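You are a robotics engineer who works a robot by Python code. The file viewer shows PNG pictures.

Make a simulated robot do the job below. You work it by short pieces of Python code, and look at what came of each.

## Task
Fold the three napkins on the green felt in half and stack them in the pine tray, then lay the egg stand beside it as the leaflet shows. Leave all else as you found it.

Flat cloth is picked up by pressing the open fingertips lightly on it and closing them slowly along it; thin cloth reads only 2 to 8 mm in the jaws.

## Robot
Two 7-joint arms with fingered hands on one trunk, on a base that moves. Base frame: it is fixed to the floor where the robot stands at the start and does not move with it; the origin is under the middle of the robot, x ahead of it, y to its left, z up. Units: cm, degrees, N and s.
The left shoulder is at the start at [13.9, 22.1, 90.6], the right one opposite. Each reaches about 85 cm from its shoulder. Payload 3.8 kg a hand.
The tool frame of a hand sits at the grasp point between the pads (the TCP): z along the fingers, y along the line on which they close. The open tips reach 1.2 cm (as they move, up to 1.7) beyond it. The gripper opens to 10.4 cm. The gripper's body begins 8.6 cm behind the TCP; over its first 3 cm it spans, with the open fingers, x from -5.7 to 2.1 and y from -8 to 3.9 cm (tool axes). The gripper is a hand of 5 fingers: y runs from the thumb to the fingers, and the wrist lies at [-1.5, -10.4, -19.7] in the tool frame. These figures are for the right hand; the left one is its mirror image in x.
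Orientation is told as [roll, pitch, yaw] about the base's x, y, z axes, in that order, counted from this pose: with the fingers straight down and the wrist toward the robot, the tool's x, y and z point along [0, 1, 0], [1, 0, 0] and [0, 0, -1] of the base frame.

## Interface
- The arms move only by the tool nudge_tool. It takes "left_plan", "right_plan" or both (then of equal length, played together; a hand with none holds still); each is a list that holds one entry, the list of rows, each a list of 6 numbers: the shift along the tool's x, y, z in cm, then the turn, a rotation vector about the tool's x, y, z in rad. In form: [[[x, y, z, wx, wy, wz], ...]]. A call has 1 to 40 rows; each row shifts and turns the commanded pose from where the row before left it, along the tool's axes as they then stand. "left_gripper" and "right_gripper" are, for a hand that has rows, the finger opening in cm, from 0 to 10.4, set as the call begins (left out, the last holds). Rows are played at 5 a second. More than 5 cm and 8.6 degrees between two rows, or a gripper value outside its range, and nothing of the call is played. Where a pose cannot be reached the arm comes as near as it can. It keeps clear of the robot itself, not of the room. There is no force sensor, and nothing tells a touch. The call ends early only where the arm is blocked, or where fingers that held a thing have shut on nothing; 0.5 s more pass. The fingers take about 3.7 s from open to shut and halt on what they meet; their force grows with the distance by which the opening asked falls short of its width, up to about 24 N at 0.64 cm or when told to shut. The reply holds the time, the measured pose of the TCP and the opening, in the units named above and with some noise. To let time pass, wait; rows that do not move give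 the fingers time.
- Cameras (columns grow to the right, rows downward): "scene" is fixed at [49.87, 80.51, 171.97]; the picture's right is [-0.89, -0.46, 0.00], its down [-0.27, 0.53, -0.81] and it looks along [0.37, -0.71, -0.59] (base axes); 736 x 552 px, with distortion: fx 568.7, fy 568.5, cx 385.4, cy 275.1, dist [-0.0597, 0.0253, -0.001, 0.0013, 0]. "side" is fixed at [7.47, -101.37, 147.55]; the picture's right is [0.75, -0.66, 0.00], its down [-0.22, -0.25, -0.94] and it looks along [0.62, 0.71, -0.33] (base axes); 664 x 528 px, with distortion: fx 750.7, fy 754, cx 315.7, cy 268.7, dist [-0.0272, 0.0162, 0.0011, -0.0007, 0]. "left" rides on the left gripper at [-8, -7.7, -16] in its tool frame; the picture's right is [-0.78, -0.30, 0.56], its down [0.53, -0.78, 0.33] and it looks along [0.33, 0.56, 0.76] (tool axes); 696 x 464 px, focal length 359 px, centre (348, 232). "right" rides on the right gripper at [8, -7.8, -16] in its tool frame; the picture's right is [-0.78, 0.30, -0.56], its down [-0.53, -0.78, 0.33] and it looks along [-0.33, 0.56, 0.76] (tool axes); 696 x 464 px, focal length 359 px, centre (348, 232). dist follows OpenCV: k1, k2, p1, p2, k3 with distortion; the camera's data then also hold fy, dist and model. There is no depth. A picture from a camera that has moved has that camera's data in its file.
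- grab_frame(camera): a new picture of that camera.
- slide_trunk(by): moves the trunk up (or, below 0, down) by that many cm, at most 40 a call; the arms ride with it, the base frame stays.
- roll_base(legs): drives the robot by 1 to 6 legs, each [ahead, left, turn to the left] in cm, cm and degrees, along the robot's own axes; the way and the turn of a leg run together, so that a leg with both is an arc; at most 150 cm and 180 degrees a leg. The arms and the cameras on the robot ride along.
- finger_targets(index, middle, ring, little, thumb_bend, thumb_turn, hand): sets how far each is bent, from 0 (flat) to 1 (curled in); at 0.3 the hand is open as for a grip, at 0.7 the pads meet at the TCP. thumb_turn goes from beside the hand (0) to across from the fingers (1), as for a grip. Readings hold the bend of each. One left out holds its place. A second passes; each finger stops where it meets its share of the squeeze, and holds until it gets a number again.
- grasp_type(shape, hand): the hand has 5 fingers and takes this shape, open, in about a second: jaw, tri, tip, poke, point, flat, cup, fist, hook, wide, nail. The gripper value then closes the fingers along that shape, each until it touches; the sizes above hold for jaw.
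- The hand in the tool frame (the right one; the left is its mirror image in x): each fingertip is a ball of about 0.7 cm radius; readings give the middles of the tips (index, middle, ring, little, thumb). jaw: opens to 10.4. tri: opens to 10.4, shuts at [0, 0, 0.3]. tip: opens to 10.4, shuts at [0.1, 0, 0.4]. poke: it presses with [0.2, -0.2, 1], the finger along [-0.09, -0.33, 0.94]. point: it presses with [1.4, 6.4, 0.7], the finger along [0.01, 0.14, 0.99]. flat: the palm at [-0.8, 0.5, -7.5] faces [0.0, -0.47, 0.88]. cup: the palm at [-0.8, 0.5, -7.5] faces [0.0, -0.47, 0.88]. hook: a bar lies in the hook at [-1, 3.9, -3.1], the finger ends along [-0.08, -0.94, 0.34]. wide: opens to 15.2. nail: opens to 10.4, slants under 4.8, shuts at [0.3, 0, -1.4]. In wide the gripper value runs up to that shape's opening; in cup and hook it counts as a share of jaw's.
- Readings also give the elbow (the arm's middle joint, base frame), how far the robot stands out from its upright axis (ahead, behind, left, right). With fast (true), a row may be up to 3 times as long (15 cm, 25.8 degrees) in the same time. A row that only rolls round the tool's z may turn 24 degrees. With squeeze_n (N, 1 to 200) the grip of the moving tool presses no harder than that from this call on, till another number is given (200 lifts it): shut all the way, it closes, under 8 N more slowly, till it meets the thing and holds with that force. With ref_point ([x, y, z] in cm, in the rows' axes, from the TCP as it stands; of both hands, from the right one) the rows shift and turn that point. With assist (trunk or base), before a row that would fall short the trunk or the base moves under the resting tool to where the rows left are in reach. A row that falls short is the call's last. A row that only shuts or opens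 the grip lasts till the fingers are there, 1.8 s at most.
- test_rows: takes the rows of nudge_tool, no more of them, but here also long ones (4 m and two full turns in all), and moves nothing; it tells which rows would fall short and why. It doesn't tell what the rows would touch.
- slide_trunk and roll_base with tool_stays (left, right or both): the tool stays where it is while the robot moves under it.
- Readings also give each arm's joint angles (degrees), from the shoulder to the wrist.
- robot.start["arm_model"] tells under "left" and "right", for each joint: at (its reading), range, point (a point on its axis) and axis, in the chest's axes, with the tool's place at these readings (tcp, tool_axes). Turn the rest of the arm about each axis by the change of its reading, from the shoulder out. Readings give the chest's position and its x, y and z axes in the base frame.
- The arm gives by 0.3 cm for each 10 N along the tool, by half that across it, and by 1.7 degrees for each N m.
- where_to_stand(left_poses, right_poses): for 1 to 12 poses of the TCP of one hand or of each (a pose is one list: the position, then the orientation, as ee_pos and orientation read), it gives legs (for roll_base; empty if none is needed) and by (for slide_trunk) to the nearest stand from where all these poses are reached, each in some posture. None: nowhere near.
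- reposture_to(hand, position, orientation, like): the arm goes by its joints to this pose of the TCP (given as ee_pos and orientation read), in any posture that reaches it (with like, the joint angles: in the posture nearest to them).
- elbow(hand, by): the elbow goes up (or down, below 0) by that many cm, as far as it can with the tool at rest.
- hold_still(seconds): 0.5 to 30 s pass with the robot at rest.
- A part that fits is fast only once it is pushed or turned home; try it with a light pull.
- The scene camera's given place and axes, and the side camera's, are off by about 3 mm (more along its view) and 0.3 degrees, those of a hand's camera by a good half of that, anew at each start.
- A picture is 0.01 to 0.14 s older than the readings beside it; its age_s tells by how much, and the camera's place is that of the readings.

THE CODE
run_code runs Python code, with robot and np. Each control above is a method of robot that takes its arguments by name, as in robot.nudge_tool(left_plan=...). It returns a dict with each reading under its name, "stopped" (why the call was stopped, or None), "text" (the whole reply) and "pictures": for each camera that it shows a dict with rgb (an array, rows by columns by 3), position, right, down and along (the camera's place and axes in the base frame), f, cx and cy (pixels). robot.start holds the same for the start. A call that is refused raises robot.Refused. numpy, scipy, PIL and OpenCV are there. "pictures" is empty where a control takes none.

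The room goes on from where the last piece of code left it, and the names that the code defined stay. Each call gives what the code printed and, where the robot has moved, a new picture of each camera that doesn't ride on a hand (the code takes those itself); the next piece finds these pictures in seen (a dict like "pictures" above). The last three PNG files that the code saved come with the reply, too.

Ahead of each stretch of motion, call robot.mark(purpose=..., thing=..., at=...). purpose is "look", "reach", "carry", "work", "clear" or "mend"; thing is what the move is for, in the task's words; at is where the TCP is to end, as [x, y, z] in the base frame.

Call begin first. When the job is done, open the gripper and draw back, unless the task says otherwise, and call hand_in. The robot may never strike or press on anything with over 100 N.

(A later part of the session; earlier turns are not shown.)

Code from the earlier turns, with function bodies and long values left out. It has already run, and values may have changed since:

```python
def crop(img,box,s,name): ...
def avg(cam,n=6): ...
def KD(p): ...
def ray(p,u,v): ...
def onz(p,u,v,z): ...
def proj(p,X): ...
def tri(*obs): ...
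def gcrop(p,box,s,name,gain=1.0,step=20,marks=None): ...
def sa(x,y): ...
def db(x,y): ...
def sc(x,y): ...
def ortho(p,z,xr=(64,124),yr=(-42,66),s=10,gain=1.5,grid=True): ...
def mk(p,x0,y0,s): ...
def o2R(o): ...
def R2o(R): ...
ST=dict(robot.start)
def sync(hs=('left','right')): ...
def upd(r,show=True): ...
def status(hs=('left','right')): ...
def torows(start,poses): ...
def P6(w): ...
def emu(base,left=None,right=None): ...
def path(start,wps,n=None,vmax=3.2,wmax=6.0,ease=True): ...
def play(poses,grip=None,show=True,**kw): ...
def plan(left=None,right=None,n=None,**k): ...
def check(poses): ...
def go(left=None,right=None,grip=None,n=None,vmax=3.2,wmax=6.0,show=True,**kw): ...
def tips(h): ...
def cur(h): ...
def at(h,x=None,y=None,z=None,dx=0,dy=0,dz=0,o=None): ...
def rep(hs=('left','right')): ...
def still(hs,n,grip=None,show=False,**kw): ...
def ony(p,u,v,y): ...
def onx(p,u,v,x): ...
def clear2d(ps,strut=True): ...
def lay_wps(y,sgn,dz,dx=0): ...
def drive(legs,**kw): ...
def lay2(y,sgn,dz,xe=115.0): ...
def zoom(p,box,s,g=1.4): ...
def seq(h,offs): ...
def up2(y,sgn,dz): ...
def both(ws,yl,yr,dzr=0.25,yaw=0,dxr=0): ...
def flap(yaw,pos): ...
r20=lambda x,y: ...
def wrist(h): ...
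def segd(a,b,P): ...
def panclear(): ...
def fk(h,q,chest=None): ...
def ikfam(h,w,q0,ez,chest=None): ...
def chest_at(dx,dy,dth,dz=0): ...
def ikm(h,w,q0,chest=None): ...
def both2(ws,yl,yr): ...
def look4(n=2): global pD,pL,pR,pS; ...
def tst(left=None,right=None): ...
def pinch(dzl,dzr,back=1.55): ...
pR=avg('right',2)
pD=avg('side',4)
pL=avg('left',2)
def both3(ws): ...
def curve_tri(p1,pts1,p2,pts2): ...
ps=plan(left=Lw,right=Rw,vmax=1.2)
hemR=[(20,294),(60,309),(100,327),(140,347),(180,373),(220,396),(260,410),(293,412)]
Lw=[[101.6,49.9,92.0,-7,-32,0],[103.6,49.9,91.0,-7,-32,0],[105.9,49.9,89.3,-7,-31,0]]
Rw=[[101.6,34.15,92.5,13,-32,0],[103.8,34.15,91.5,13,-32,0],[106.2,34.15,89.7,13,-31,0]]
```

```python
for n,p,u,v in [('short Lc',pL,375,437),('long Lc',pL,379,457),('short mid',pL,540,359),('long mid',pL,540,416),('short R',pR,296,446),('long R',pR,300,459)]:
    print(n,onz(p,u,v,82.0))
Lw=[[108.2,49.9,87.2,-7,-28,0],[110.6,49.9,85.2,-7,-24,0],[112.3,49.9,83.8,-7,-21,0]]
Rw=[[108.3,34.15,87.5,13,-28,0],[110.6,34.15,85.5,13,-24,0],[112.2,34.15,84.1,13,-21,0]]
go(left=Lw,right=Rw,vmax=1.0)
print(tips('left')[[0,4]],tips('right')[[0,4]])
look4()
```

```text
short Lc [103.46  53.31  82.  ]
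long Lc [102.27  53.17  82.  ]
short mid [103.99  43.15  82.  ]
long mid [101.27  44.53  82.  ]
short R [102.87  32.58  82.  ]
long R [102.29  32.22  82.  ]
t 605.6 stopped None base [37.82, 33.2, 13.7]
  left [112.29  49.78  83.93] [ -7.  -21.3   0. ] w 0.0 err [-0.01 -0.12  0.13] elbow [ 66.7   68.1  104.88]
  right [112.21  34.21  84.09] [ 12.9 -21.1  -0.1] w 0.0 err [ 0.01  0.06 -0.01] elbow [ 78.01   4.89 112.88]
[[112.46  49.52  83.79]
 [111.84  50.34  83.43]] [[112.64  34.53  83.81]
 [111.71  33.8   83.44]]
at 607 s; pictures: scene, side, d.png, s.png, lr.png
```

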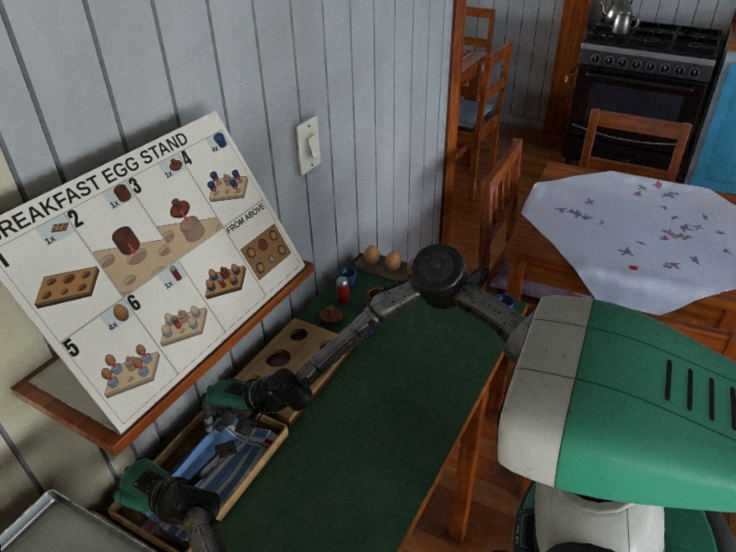

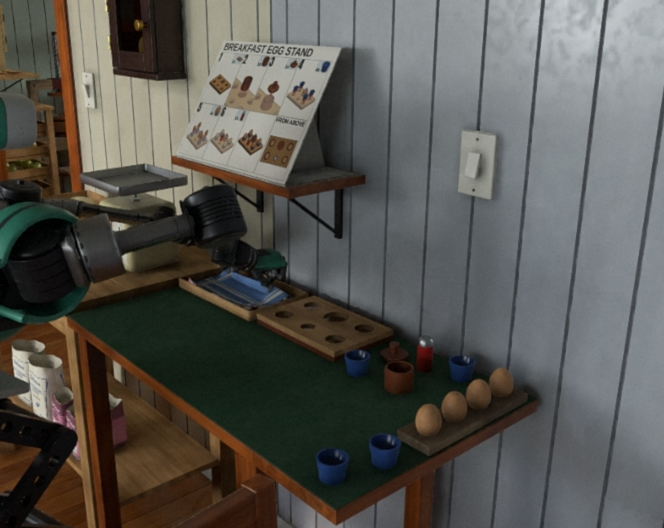

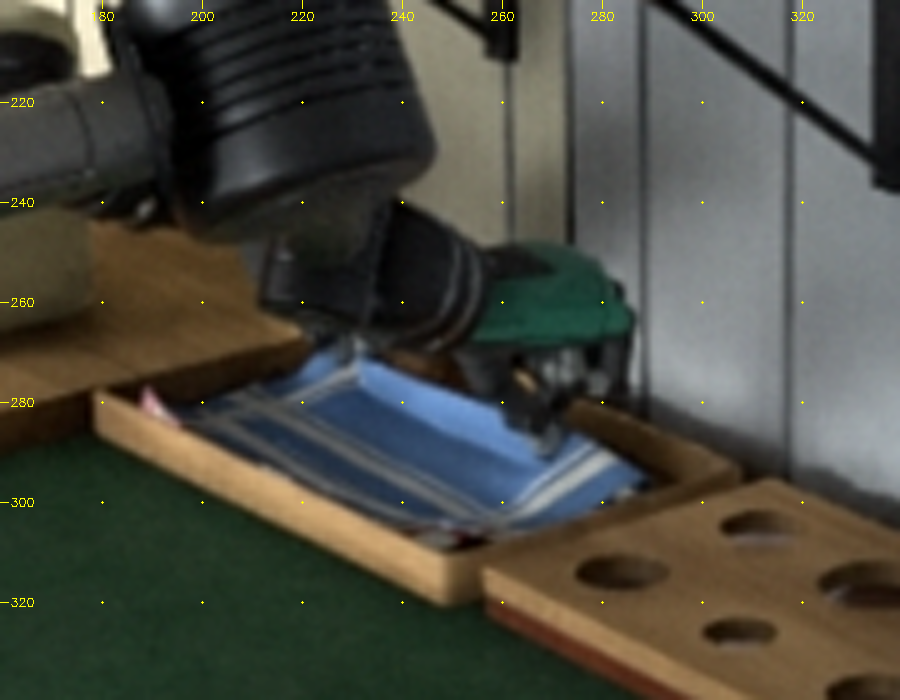

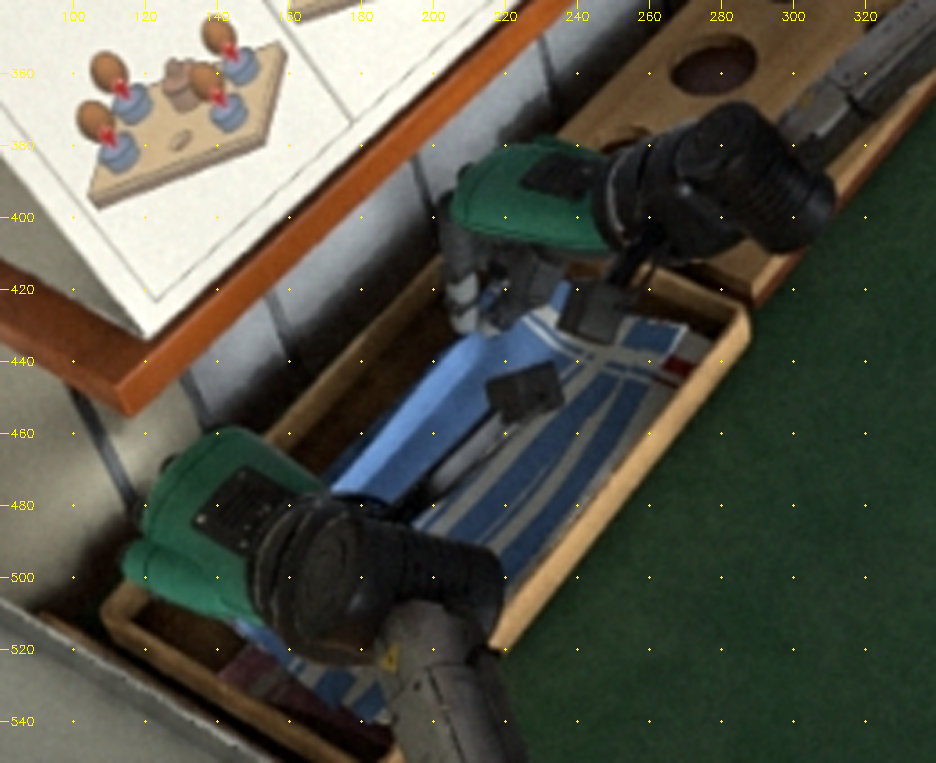

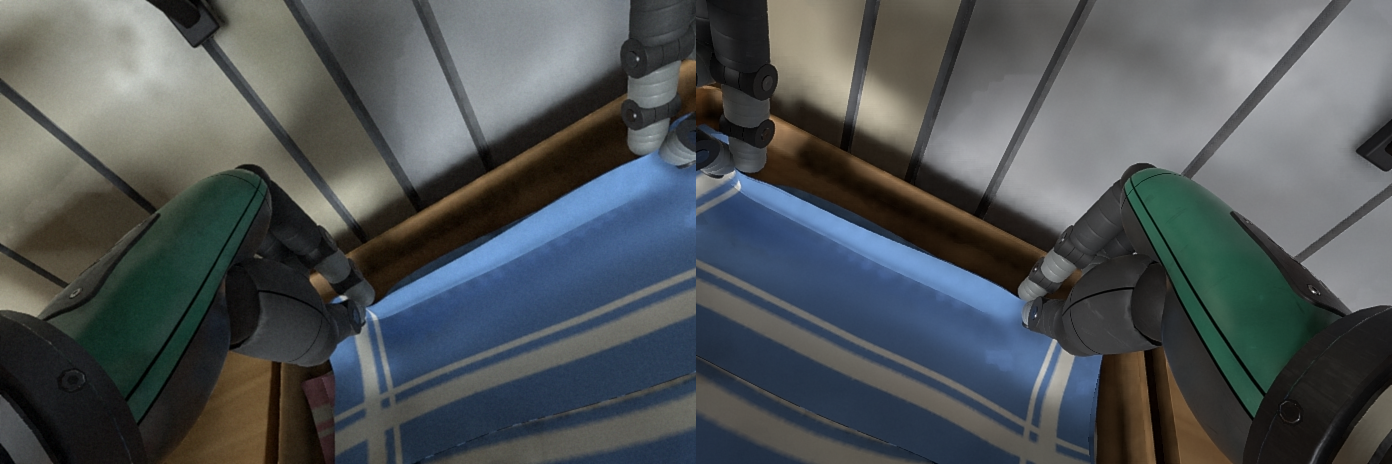

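```python
robot.mark(purpose='clear',thing='blue napkin',at=[104,42,88.6])
go(left=[[112.3,49.9,83.9,-7,-21,0],[112.2,49.9,84.3,-7,-21,0],[111.7,49.9,85.2,-7,-21,0]],right=[[112.2,34.15,84.2,13,-21,0],[112.1,34.15,84.6,13,-21,0],[111.6,34.15,85.5,13,-21,0]],grip=2.6,n=7)
print(tips('left')[[0,4]],tips('right')[[0,4]])
go(left=[[110.2,49.9,87.0,-7,-20,0],[104.5,49.9,89,-7,-16,0]],right=[[110.1,34.15,87.3,13,-20,0],[104.5,34.15,89.3,13,-16,0]],vmax=2.0)
look4()
```

```text
t 609.0 stopped None base [37.82, 33.2, 13.7]
  left [111.76  49.84  85.34] [ -7.  -21.3   0.1] w 2.77 err [ 0.06 -0.06  0.14] elbow [ 66.39  68.89 106.11]
  right [111.64  34.27  85.56] [ 12.9 -21.1   0. ] w 2.77 err [0.04 0.12 0.06] elbow [ 77.7    4.4  113.69]
[[113.83  49.82  85.72]
 [109.97  49.79  84.3 ]] [[113.69  34.36  85.89]
 [109.8   34.34  84.53]]
t 610.8 stopped None base [37.82, 33.2, 13.7]
  left [104.51  49.86  89.1 ] [ -6.9 -16.2   0. ] w 2.77 err [ 0.01 -0.04  0.1 ] elbow [ 63.42  73.89 109.3 ]
  right [104.51  34.25  89.29] [ 13.1 -16.2  -0.1] w 2.77 err [ 0.01  0.1  -0.01] elbow [ 75.4   1.2 117.1]
at 611 s; pictures: scene, side, d.png, s.png, lr.png
```

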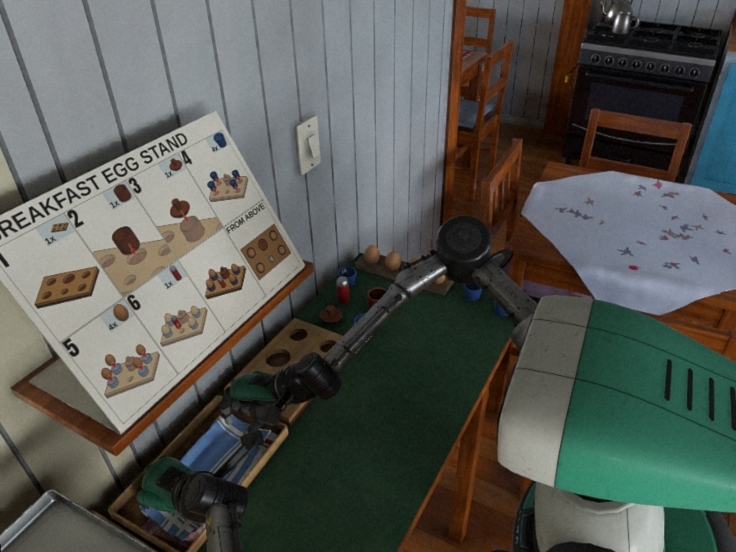

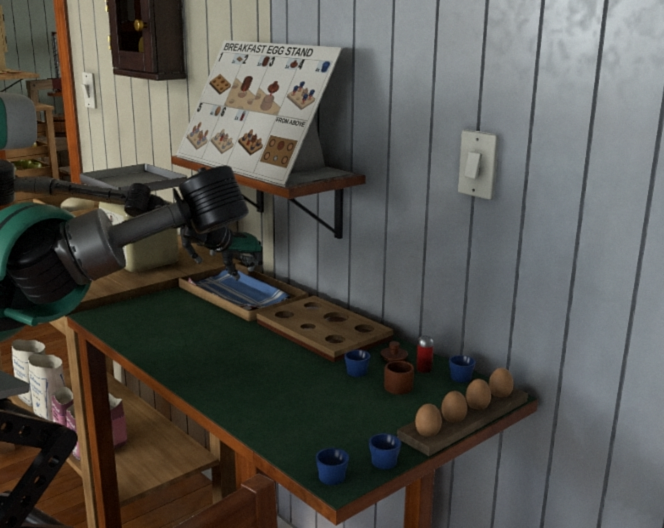

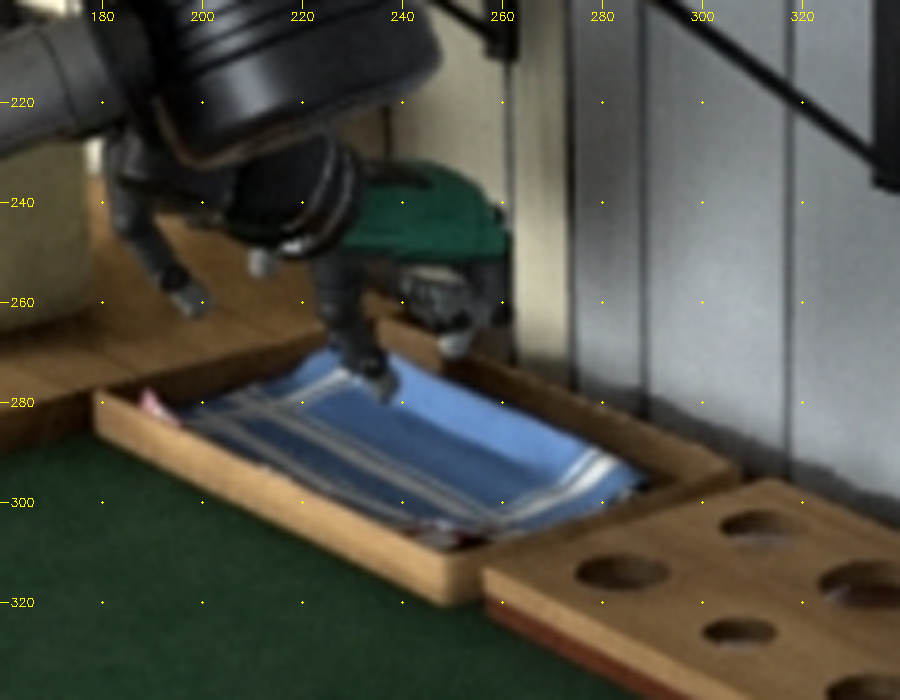

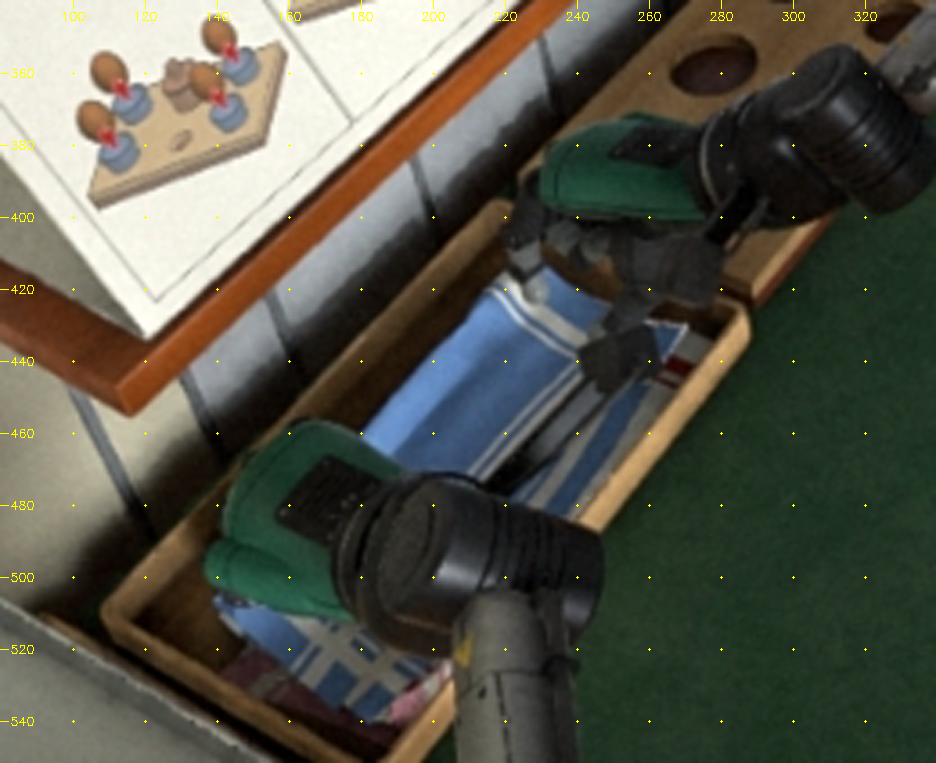

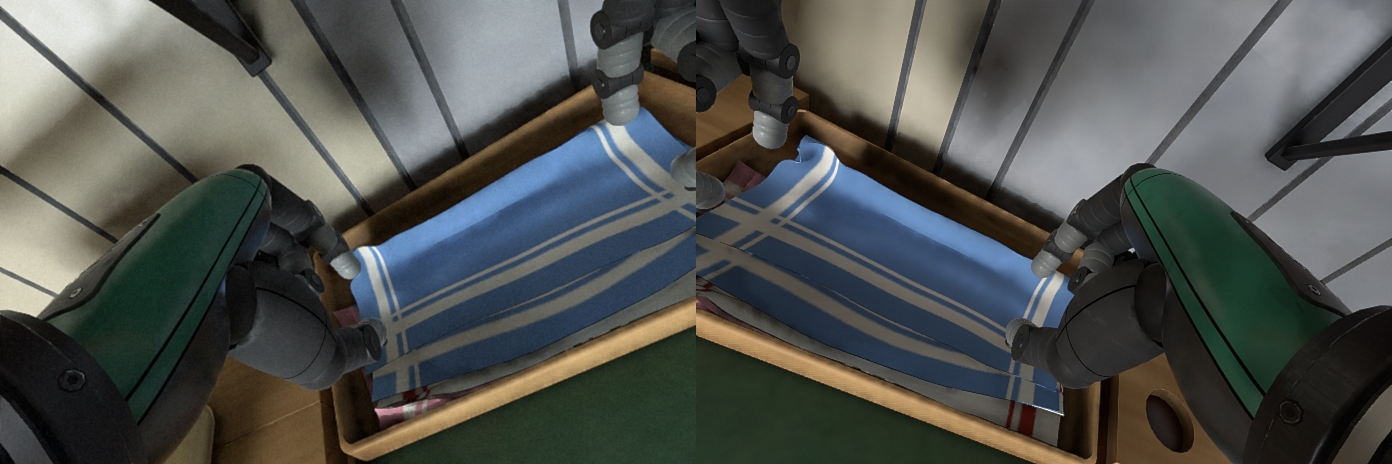

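```python
gcrop(pL,(320,100,696,464),3,'a.png',1.7,20)
gcrop(pR,(0,120,440,464),3,'b.png',1.7,20)
import inspect
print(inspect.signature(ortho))
```

```text
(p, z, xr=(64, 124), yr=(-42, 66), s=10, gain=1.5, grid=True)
at 611 s; pictures: a.png, b.png
```

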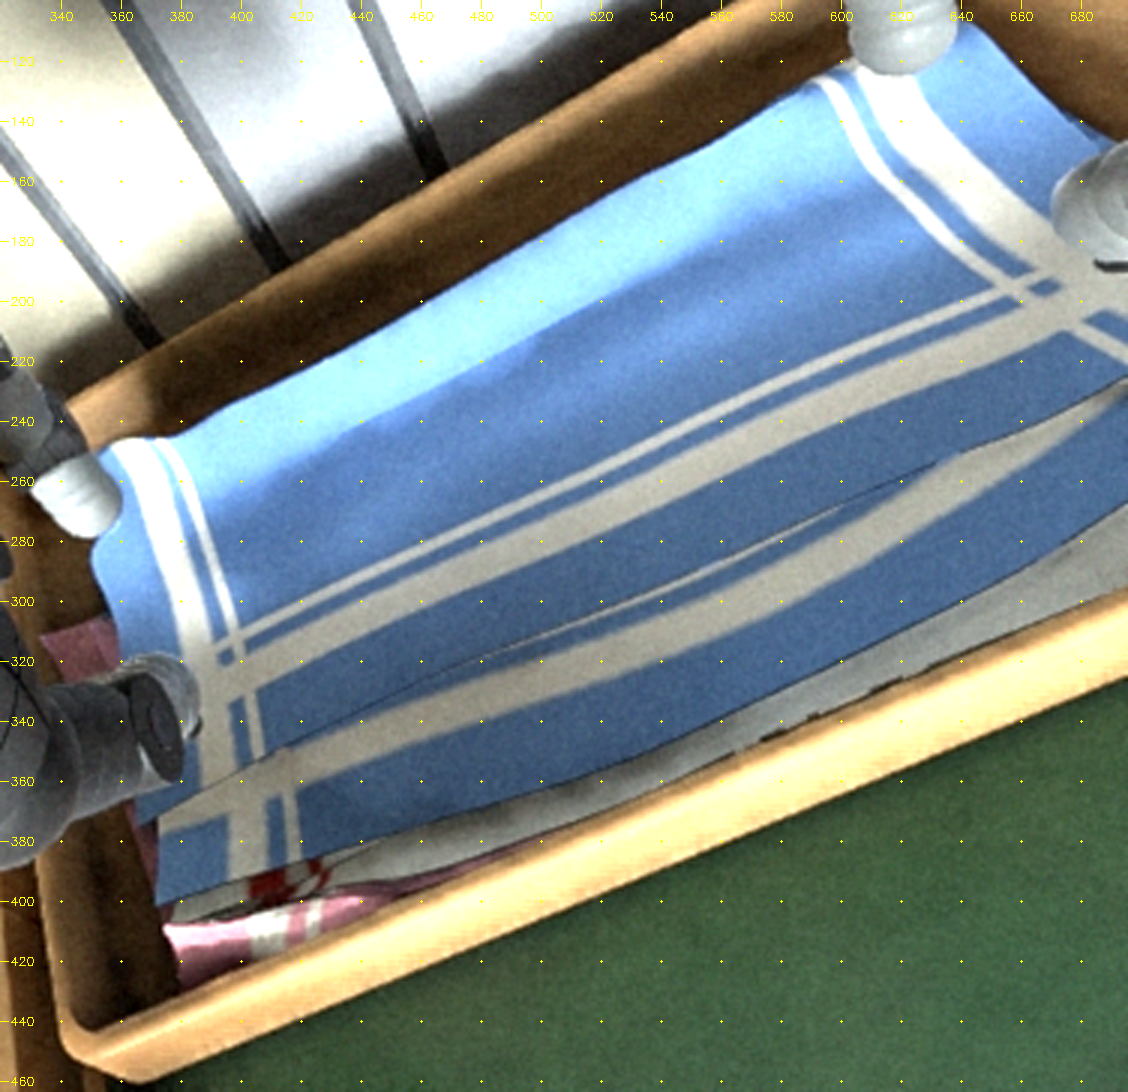

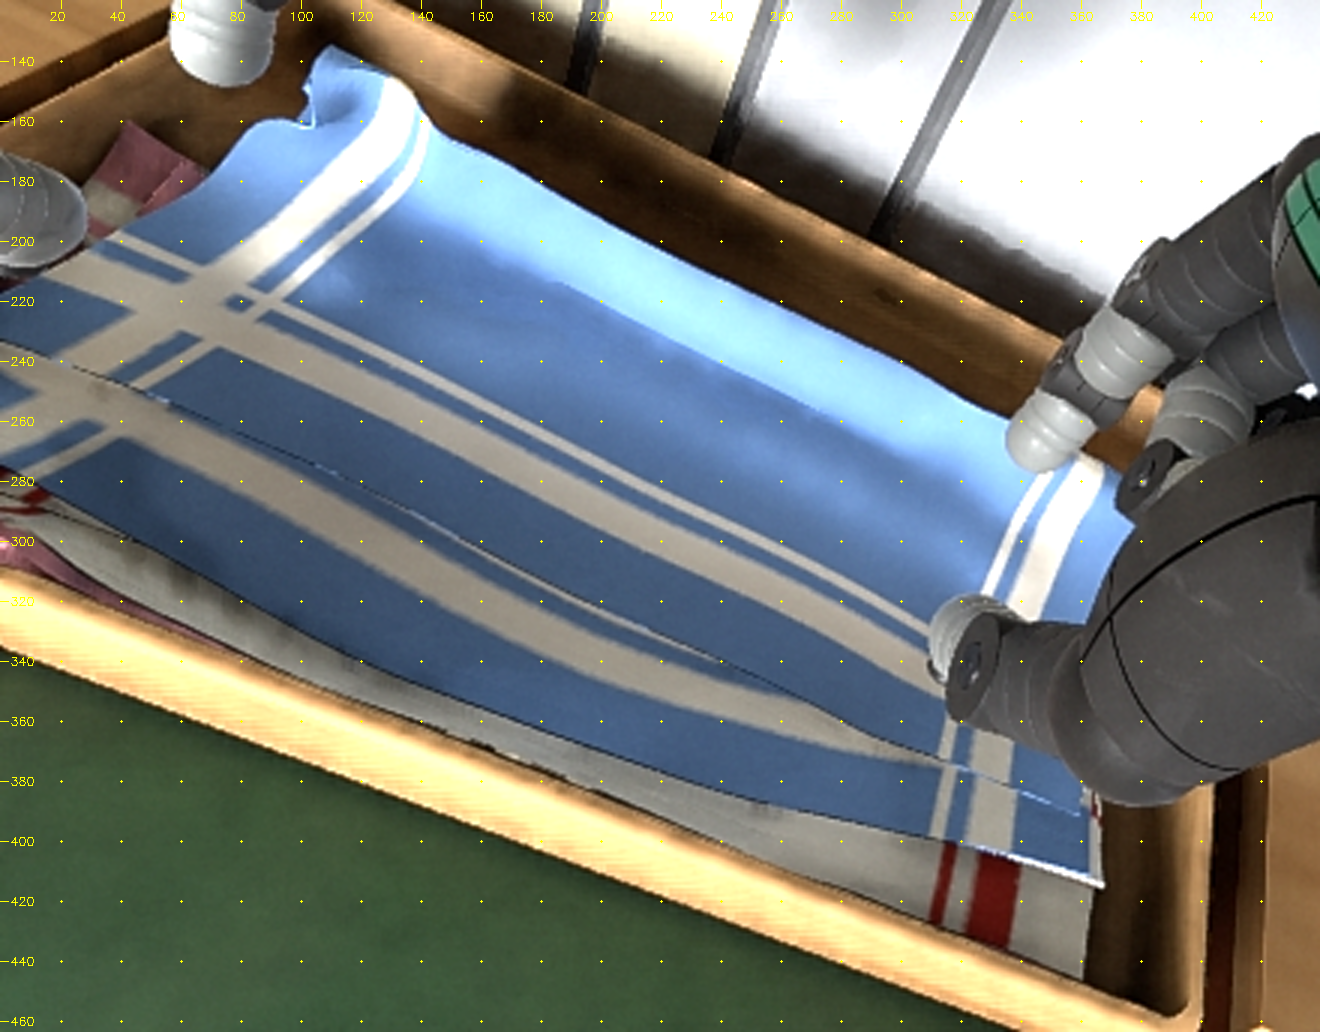

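```python
for n,p,u,v in [('short Lc',pL,364,375),('long Lc',pL,371.5,402),('short Lthin',pL,406,353),('long Lthin',pL,418,388),('short mid',pL,520,302),('long mid',pL,545,351),('short Rthin',pR,315,373),('long Rthin',pR,312,399),('short Rc',pR,360,391),('long Rc',pR,362,412)]:
    print(n,onz(p,u,v,82.0))
print('thinxthin L',tri((pL,398,312),(pR,87,221)))
print('fold thin L',tri((pL,372,246),(pR,141,160)))
print('thinxthin R',tri((pL,656,196),(pR,324,336)))
print('fold mid', onz(pL,480,186,83.3), onz(pR,240,215,83.3))
print('foldcorner L',tri((pR,110,135),(pD,227,269)), 'fold corner R', tri((pL,645,108),(pD,286,294)))
```

```text
short Lc [104.31  53.47  82.  ]
long Lc [102.42  53.34  82.  ]
short Lthin [104.47  50.17  82.  ]
long Lthin [102.05  50.11  82.  ]
short mid [104.33  42.36  82.  ]
long mid [101.14  42.68  82.  ]
short Rthin [104.02  32.49  82.  ]
long Rthin [102.37  32.23  82.  ]
short Rc [104.1   29.11  82.  ]
long Rc [102.83  28.74  82.  ]
thinxthin L (array([106.54,  49.4 ,  83.45]), [0.04, 0.04])
fold thin L (array([111.16,  49.11,  85.64]), [0.0, 0.0])
thinxthin R (array([106.87,  32.55,  81.93]), [0.05, 0.05])
fold mid [113.59  40.19  83.3 ] [112.92  42.07  83.3 ]
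foldcorner L (array([113.86,  53.73,  82.81]), [0.88, 0.88]) fold corner R (array([112.7 ,  28.69,  82.79]), [0.1, 0.1])
at 611 s; pictures: none, as the robot has not moved
```

```python
def toff(h,o,i=4):
    p,R=P6(list(ST[h+'_ee_pos'])+list(ST[h+'_orientation']))
    loc=R.T@(tips(h)[i]-p)
    return o2R(o)@loc
oL=[-7,-24,0]
d=toff('left',oL); print(d,toff('left',oL,0))
def thL(x,y,z): return list(np.array([x,y,z-0.13])-d)+oL
Lw=[thL(105.5,47,86.6),thL(108.3,44,84.0),thL(108.5,43.7,82.12),thL(106.7,43.7,82.1)]
Rw=[[102.5,29,90.5,11,-18,0],[100.5,25,92,9,-20,0],[100,23.5,92.4,8,-21,0],[99.5,22.5,92.6,8,-21,0]]
robot.mark(purpose='work',thing='blue napkin',at=Lw[-1][:3])
ps=plan(left=Lw[:3],right=Rw[:3],vmax=1.6)
print(clear2d(ps['left']),clear2d(ps['right']))
if check(ps):
    play(ps); print(tips('left')[[0,4]])
    go(left=Lw[3:],right=Rw[3:],vmax=0.5); print(tips('left')[[0,4]])
look4()
gcrop(pL,(240,100,696,464),2.5,'a.png',1.7,20)
```

```text
[-1.73 -0.05 -1.12] [ 1.95 -0.05  0.48]
(np.float64(7.531924299154454), 'strut', 6) (np.float64(7.457655381643436), 'strut', 0)
t 613.5 stopped None base [37.82, 33.2, 13.7]
  left [110.24  43.74  83.31] [ -7.1 -24.    0.1] w 2.77 err [ 0.01 -0.01  0.2 ] elbow [ 67.11  66.89 104.  ]
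  right [99.97 23.6  92.47] [  7.9 -20.8  -0.1] w 2.77 err [-0.03  0.1   0.07] elbow [ 68.2   -8.5  115.49]
[[112.19  43.69  83.79]
 [108.51  43.69  82.19]]
t 615.3 stopped None base [37.82, 33.2, 13.7]
  left [108.4   43.67  83.23] [ -7.1 -24.    0.1] w 2.77 err [-0.03 -0.08  0.14] elbow [ 66.41  68.32 104.2 ]
  right [99.49 22.62 92.57] [  7.9 -20.8  -0.1] w 2.77 err [-0.01  0.12 -0.03] elbow [ 67.28  -9.41 114.99]
[[110.35  43.62  83.71]
 [106.67  43.62  82.11]]
at 615 s; pictures: scene, side, s.png, lr.png, a.png
```

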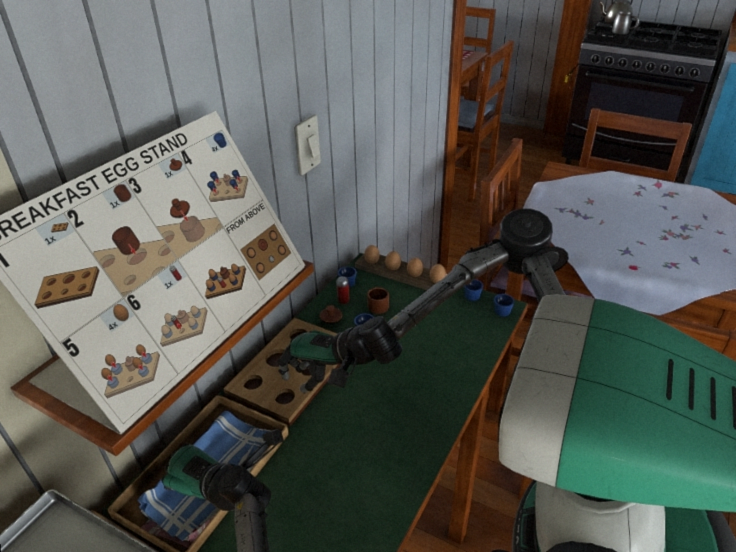

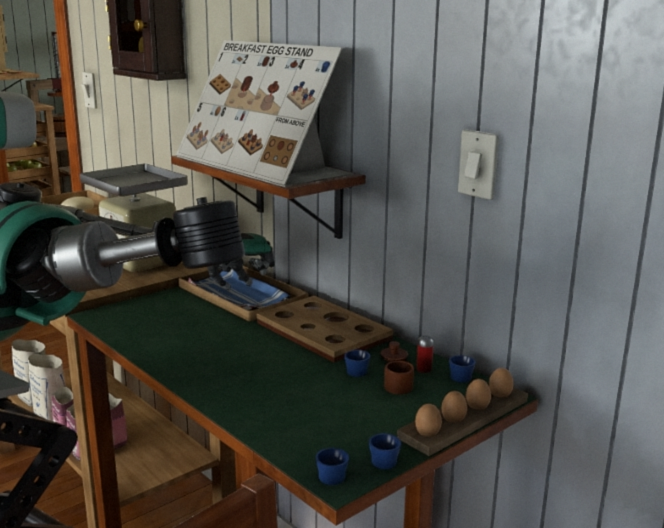

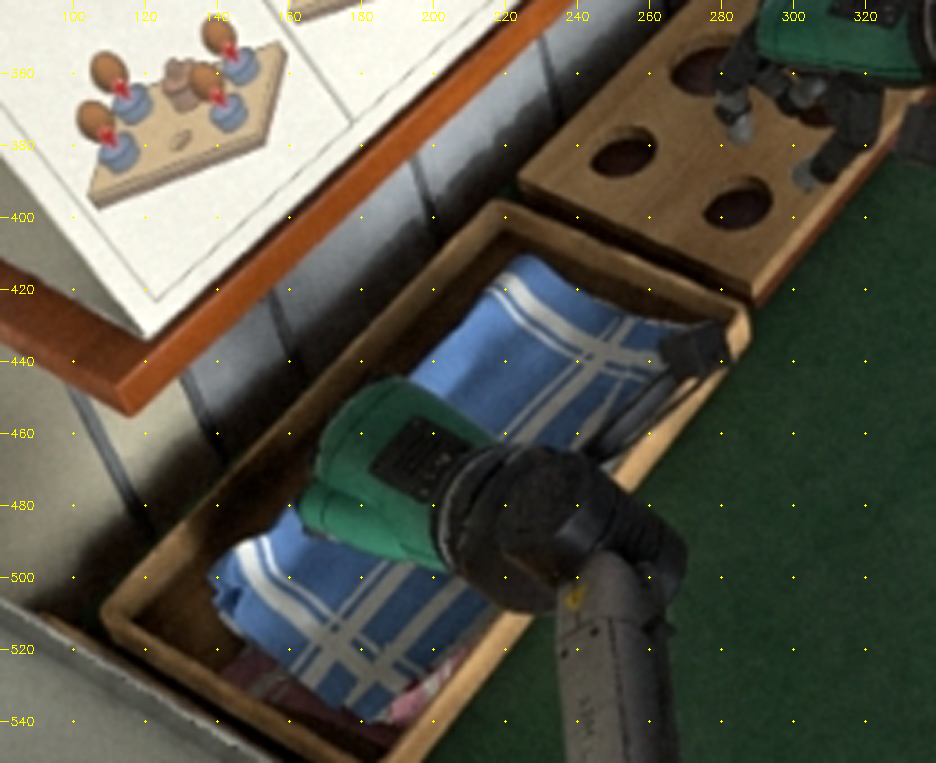

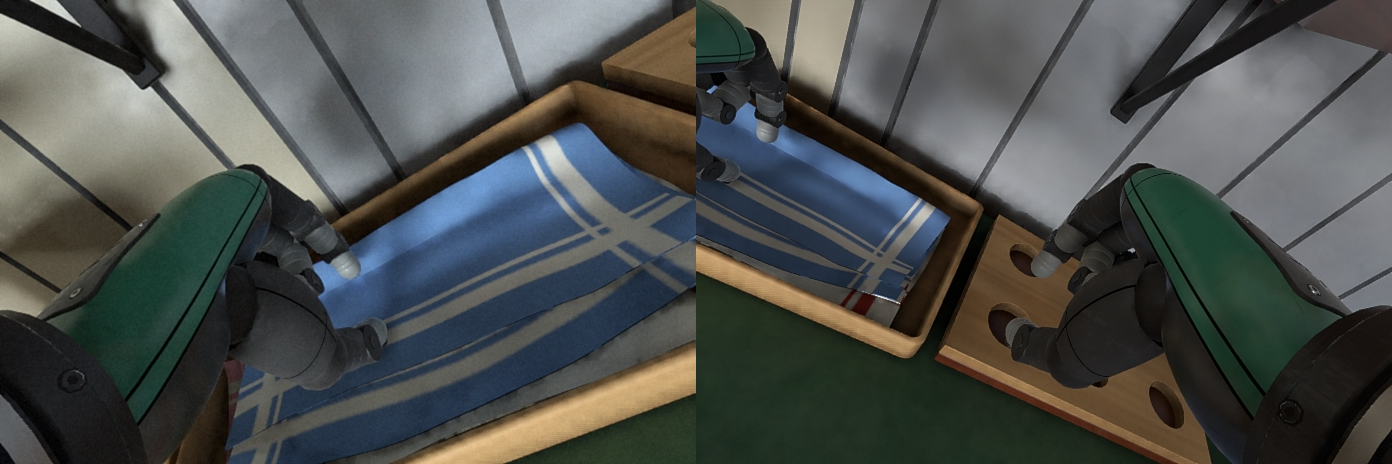

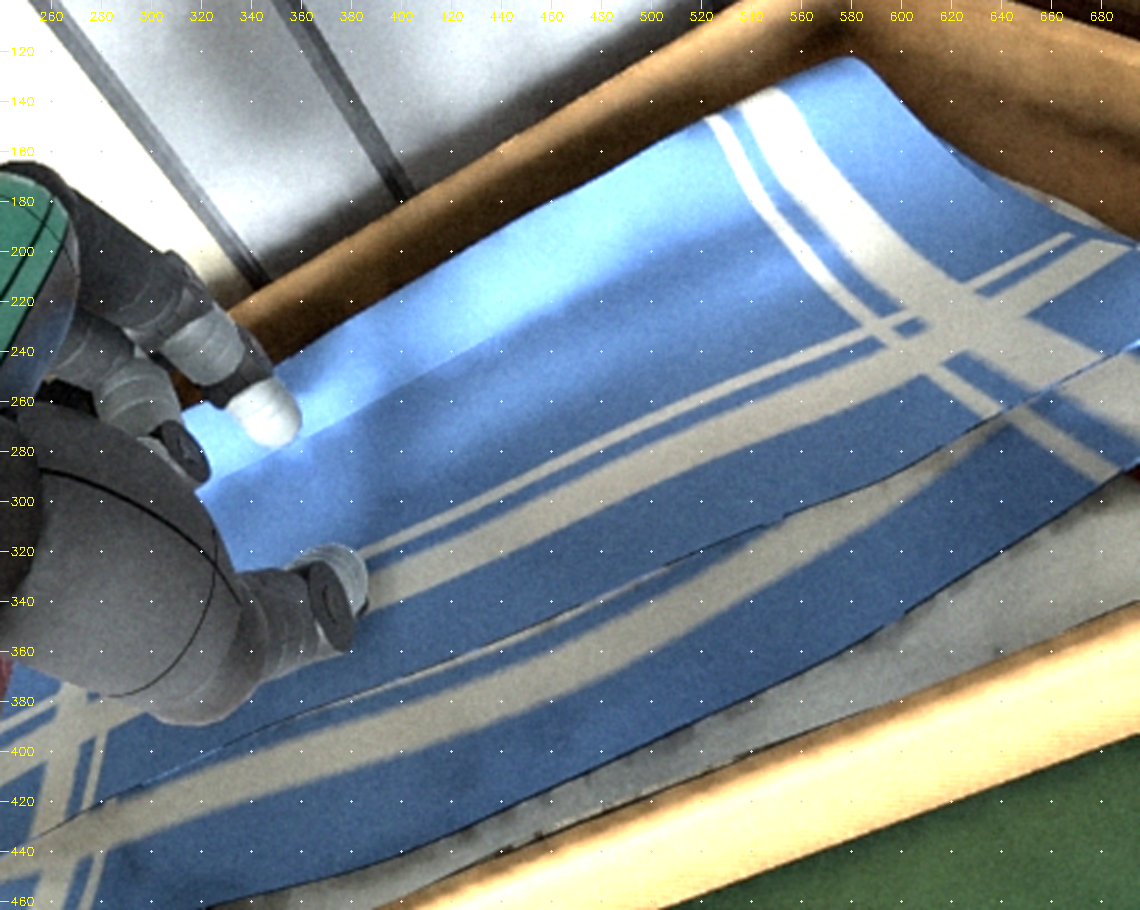

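```python
go(left=[thL(106.7,43.7,81.85)],n=2); print(tips('left')[[0,4]])
go(left=[thL(105.2,43.7,81.85)],vmax=0.4); print(tips('left')[[0,4]])
look4()
gcrop(pL,(200,100,696,464),2.4,'a.png',1.7,20)
```

```text
t 616.0 stopped None base [37.82, 33.2, 13.7]
  left [108.48  43.68  83.  ] [ -7.1 -24.    0.1] w 2.77 err [ 0.05 -0.07  0.16] elbow [ 66.49  68.18 104.09]
[[110.43  43.63  83.48]
 [106.75  43.63  81.88]]
t 617.9 stopped None base [37.82, 33.2, 13.7]
  left [106.88  43.74  83.04] [ -7.1 -24.    0.1] w 2.77 err [-0.05 -0.01  0.2 ] elbow [ 65.9  69.4 103.9]
[[108.83  43.69  83.52]
 [105.15  43.69  81.92]]
at 618 s; pictures: scene, side, s.png, lr.png, a.png
```

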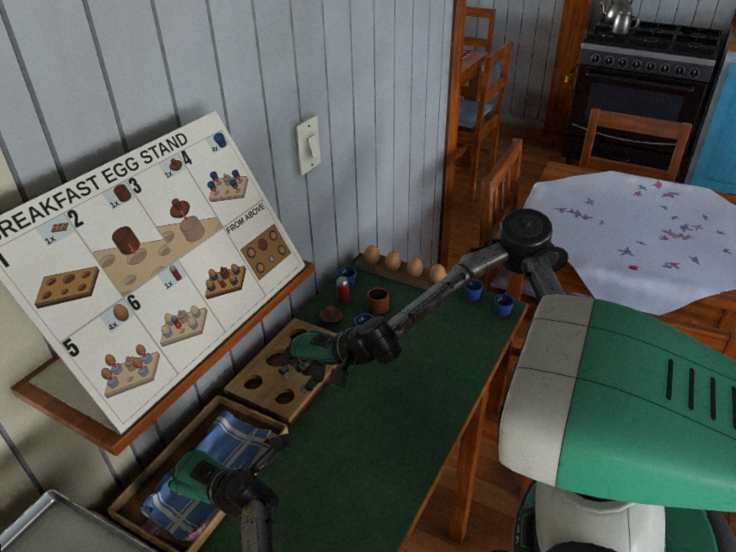

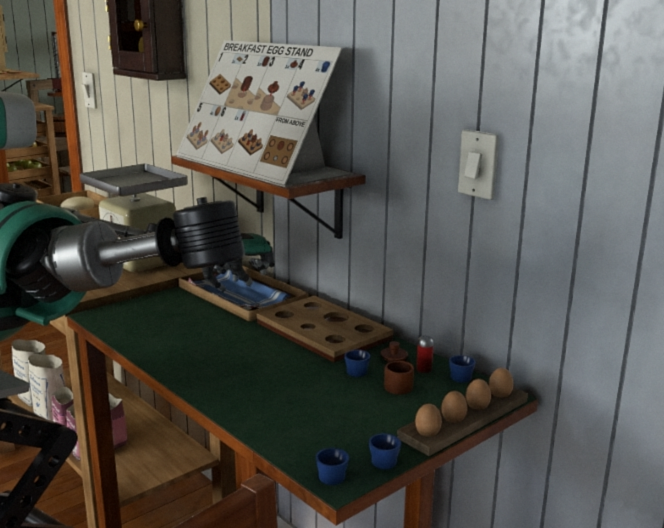

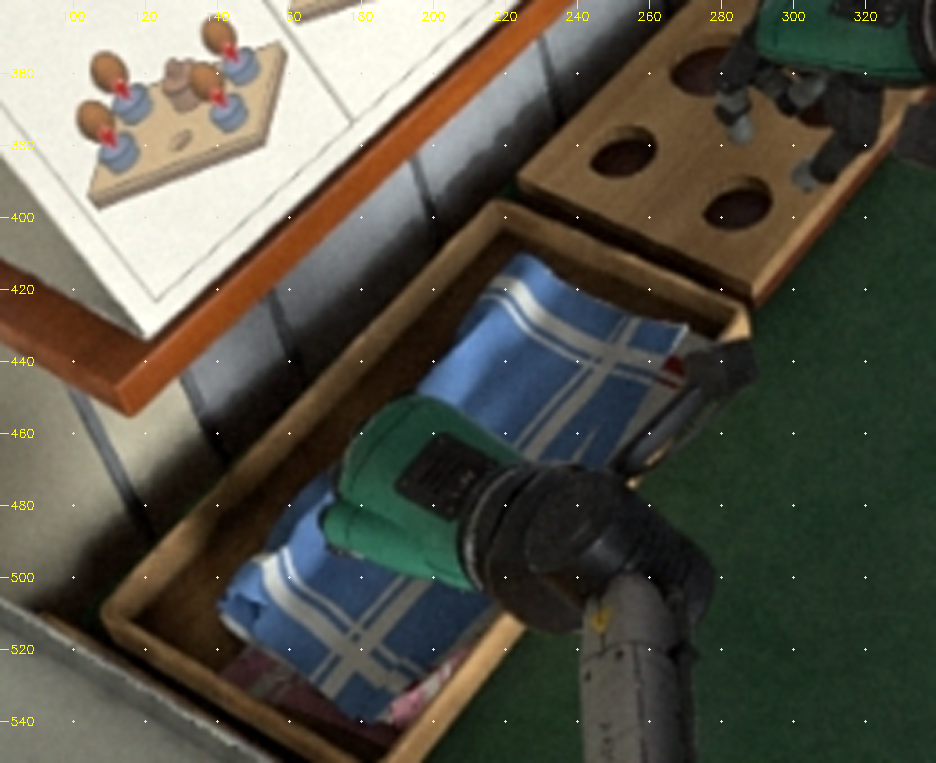

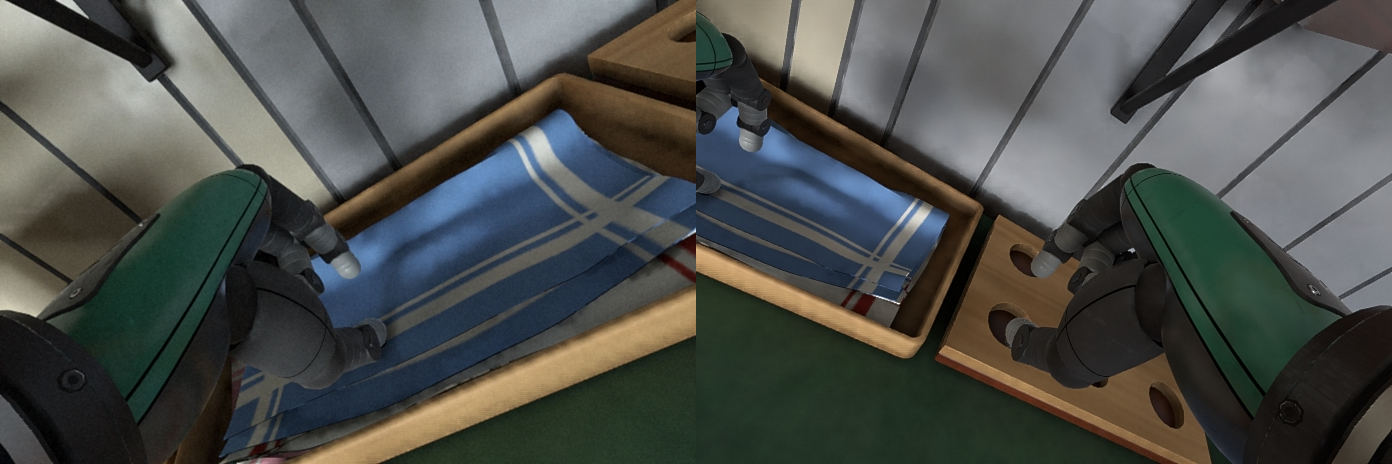

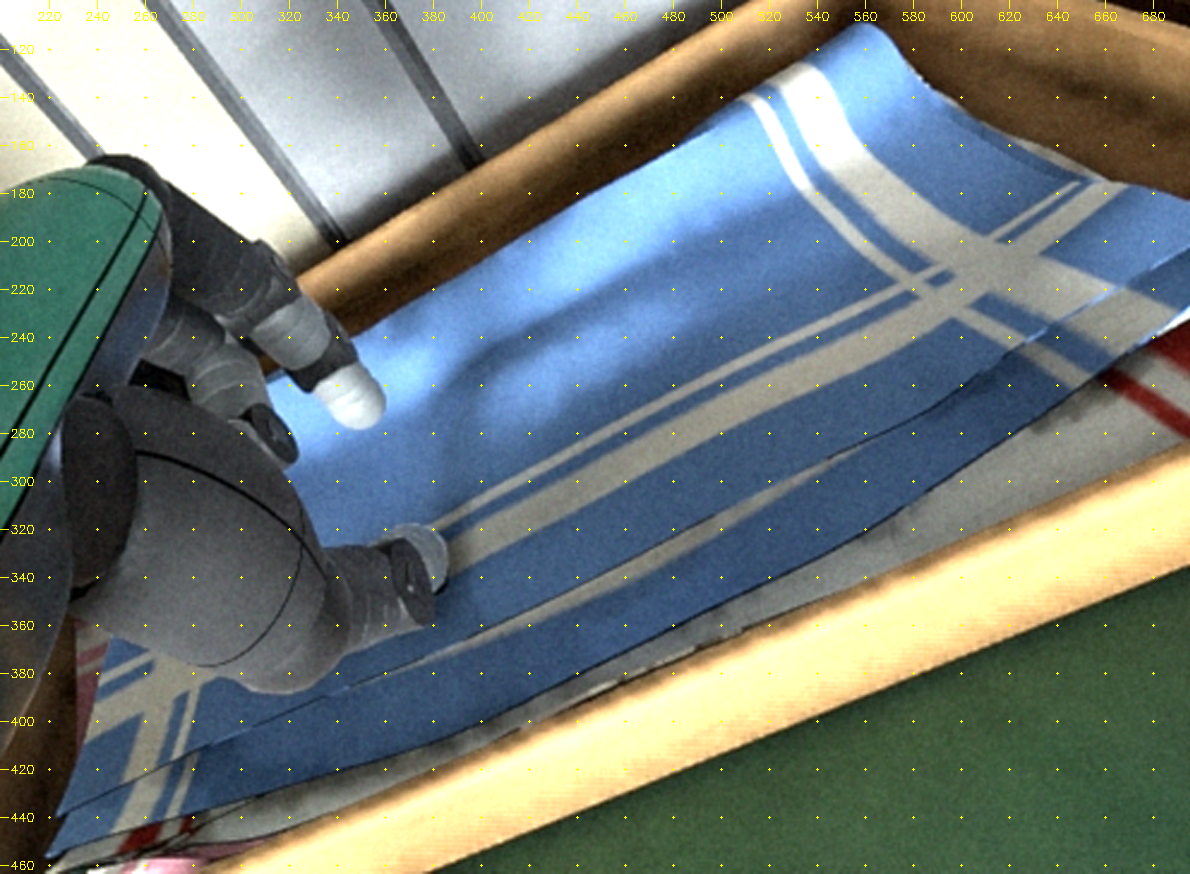

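```python
go(left=[thL(104.55,43.7,81.86)],vmax=0.35)
robot.mark(purpose='clear',thing='blue napkin',at=[100,46,91])
go(left=[thL(104.55,43.7,83.6),[104,45,88.5,-7,-22,0],[100,47,91,-7,-20,0]],vmax=2.0)
look4()
gcrop(pL,(300,60,696,400),3,'a.png',1.6,20)
```

```text
t 619.2 stopped None base [37.82, 33.2, 13.7]
  left [106.28  43.71  83.06] [ -7.1 -24.    0.1] w 2.62 err [-0.   -0.04  0.21] elbow [ 65.59  69.8  103.92]
t 621.3 stopped None base [37.82, 33.2, 13.7]
  left [100.    47.    91.19] [ -6.9 -20.3   0.3] w 2.58 err [ 0.   -0.    0.19] elbow [ 62.09  75.6  109.32]
at 621 s; pictures: scene, side, s.png, lr.png, a.png
```

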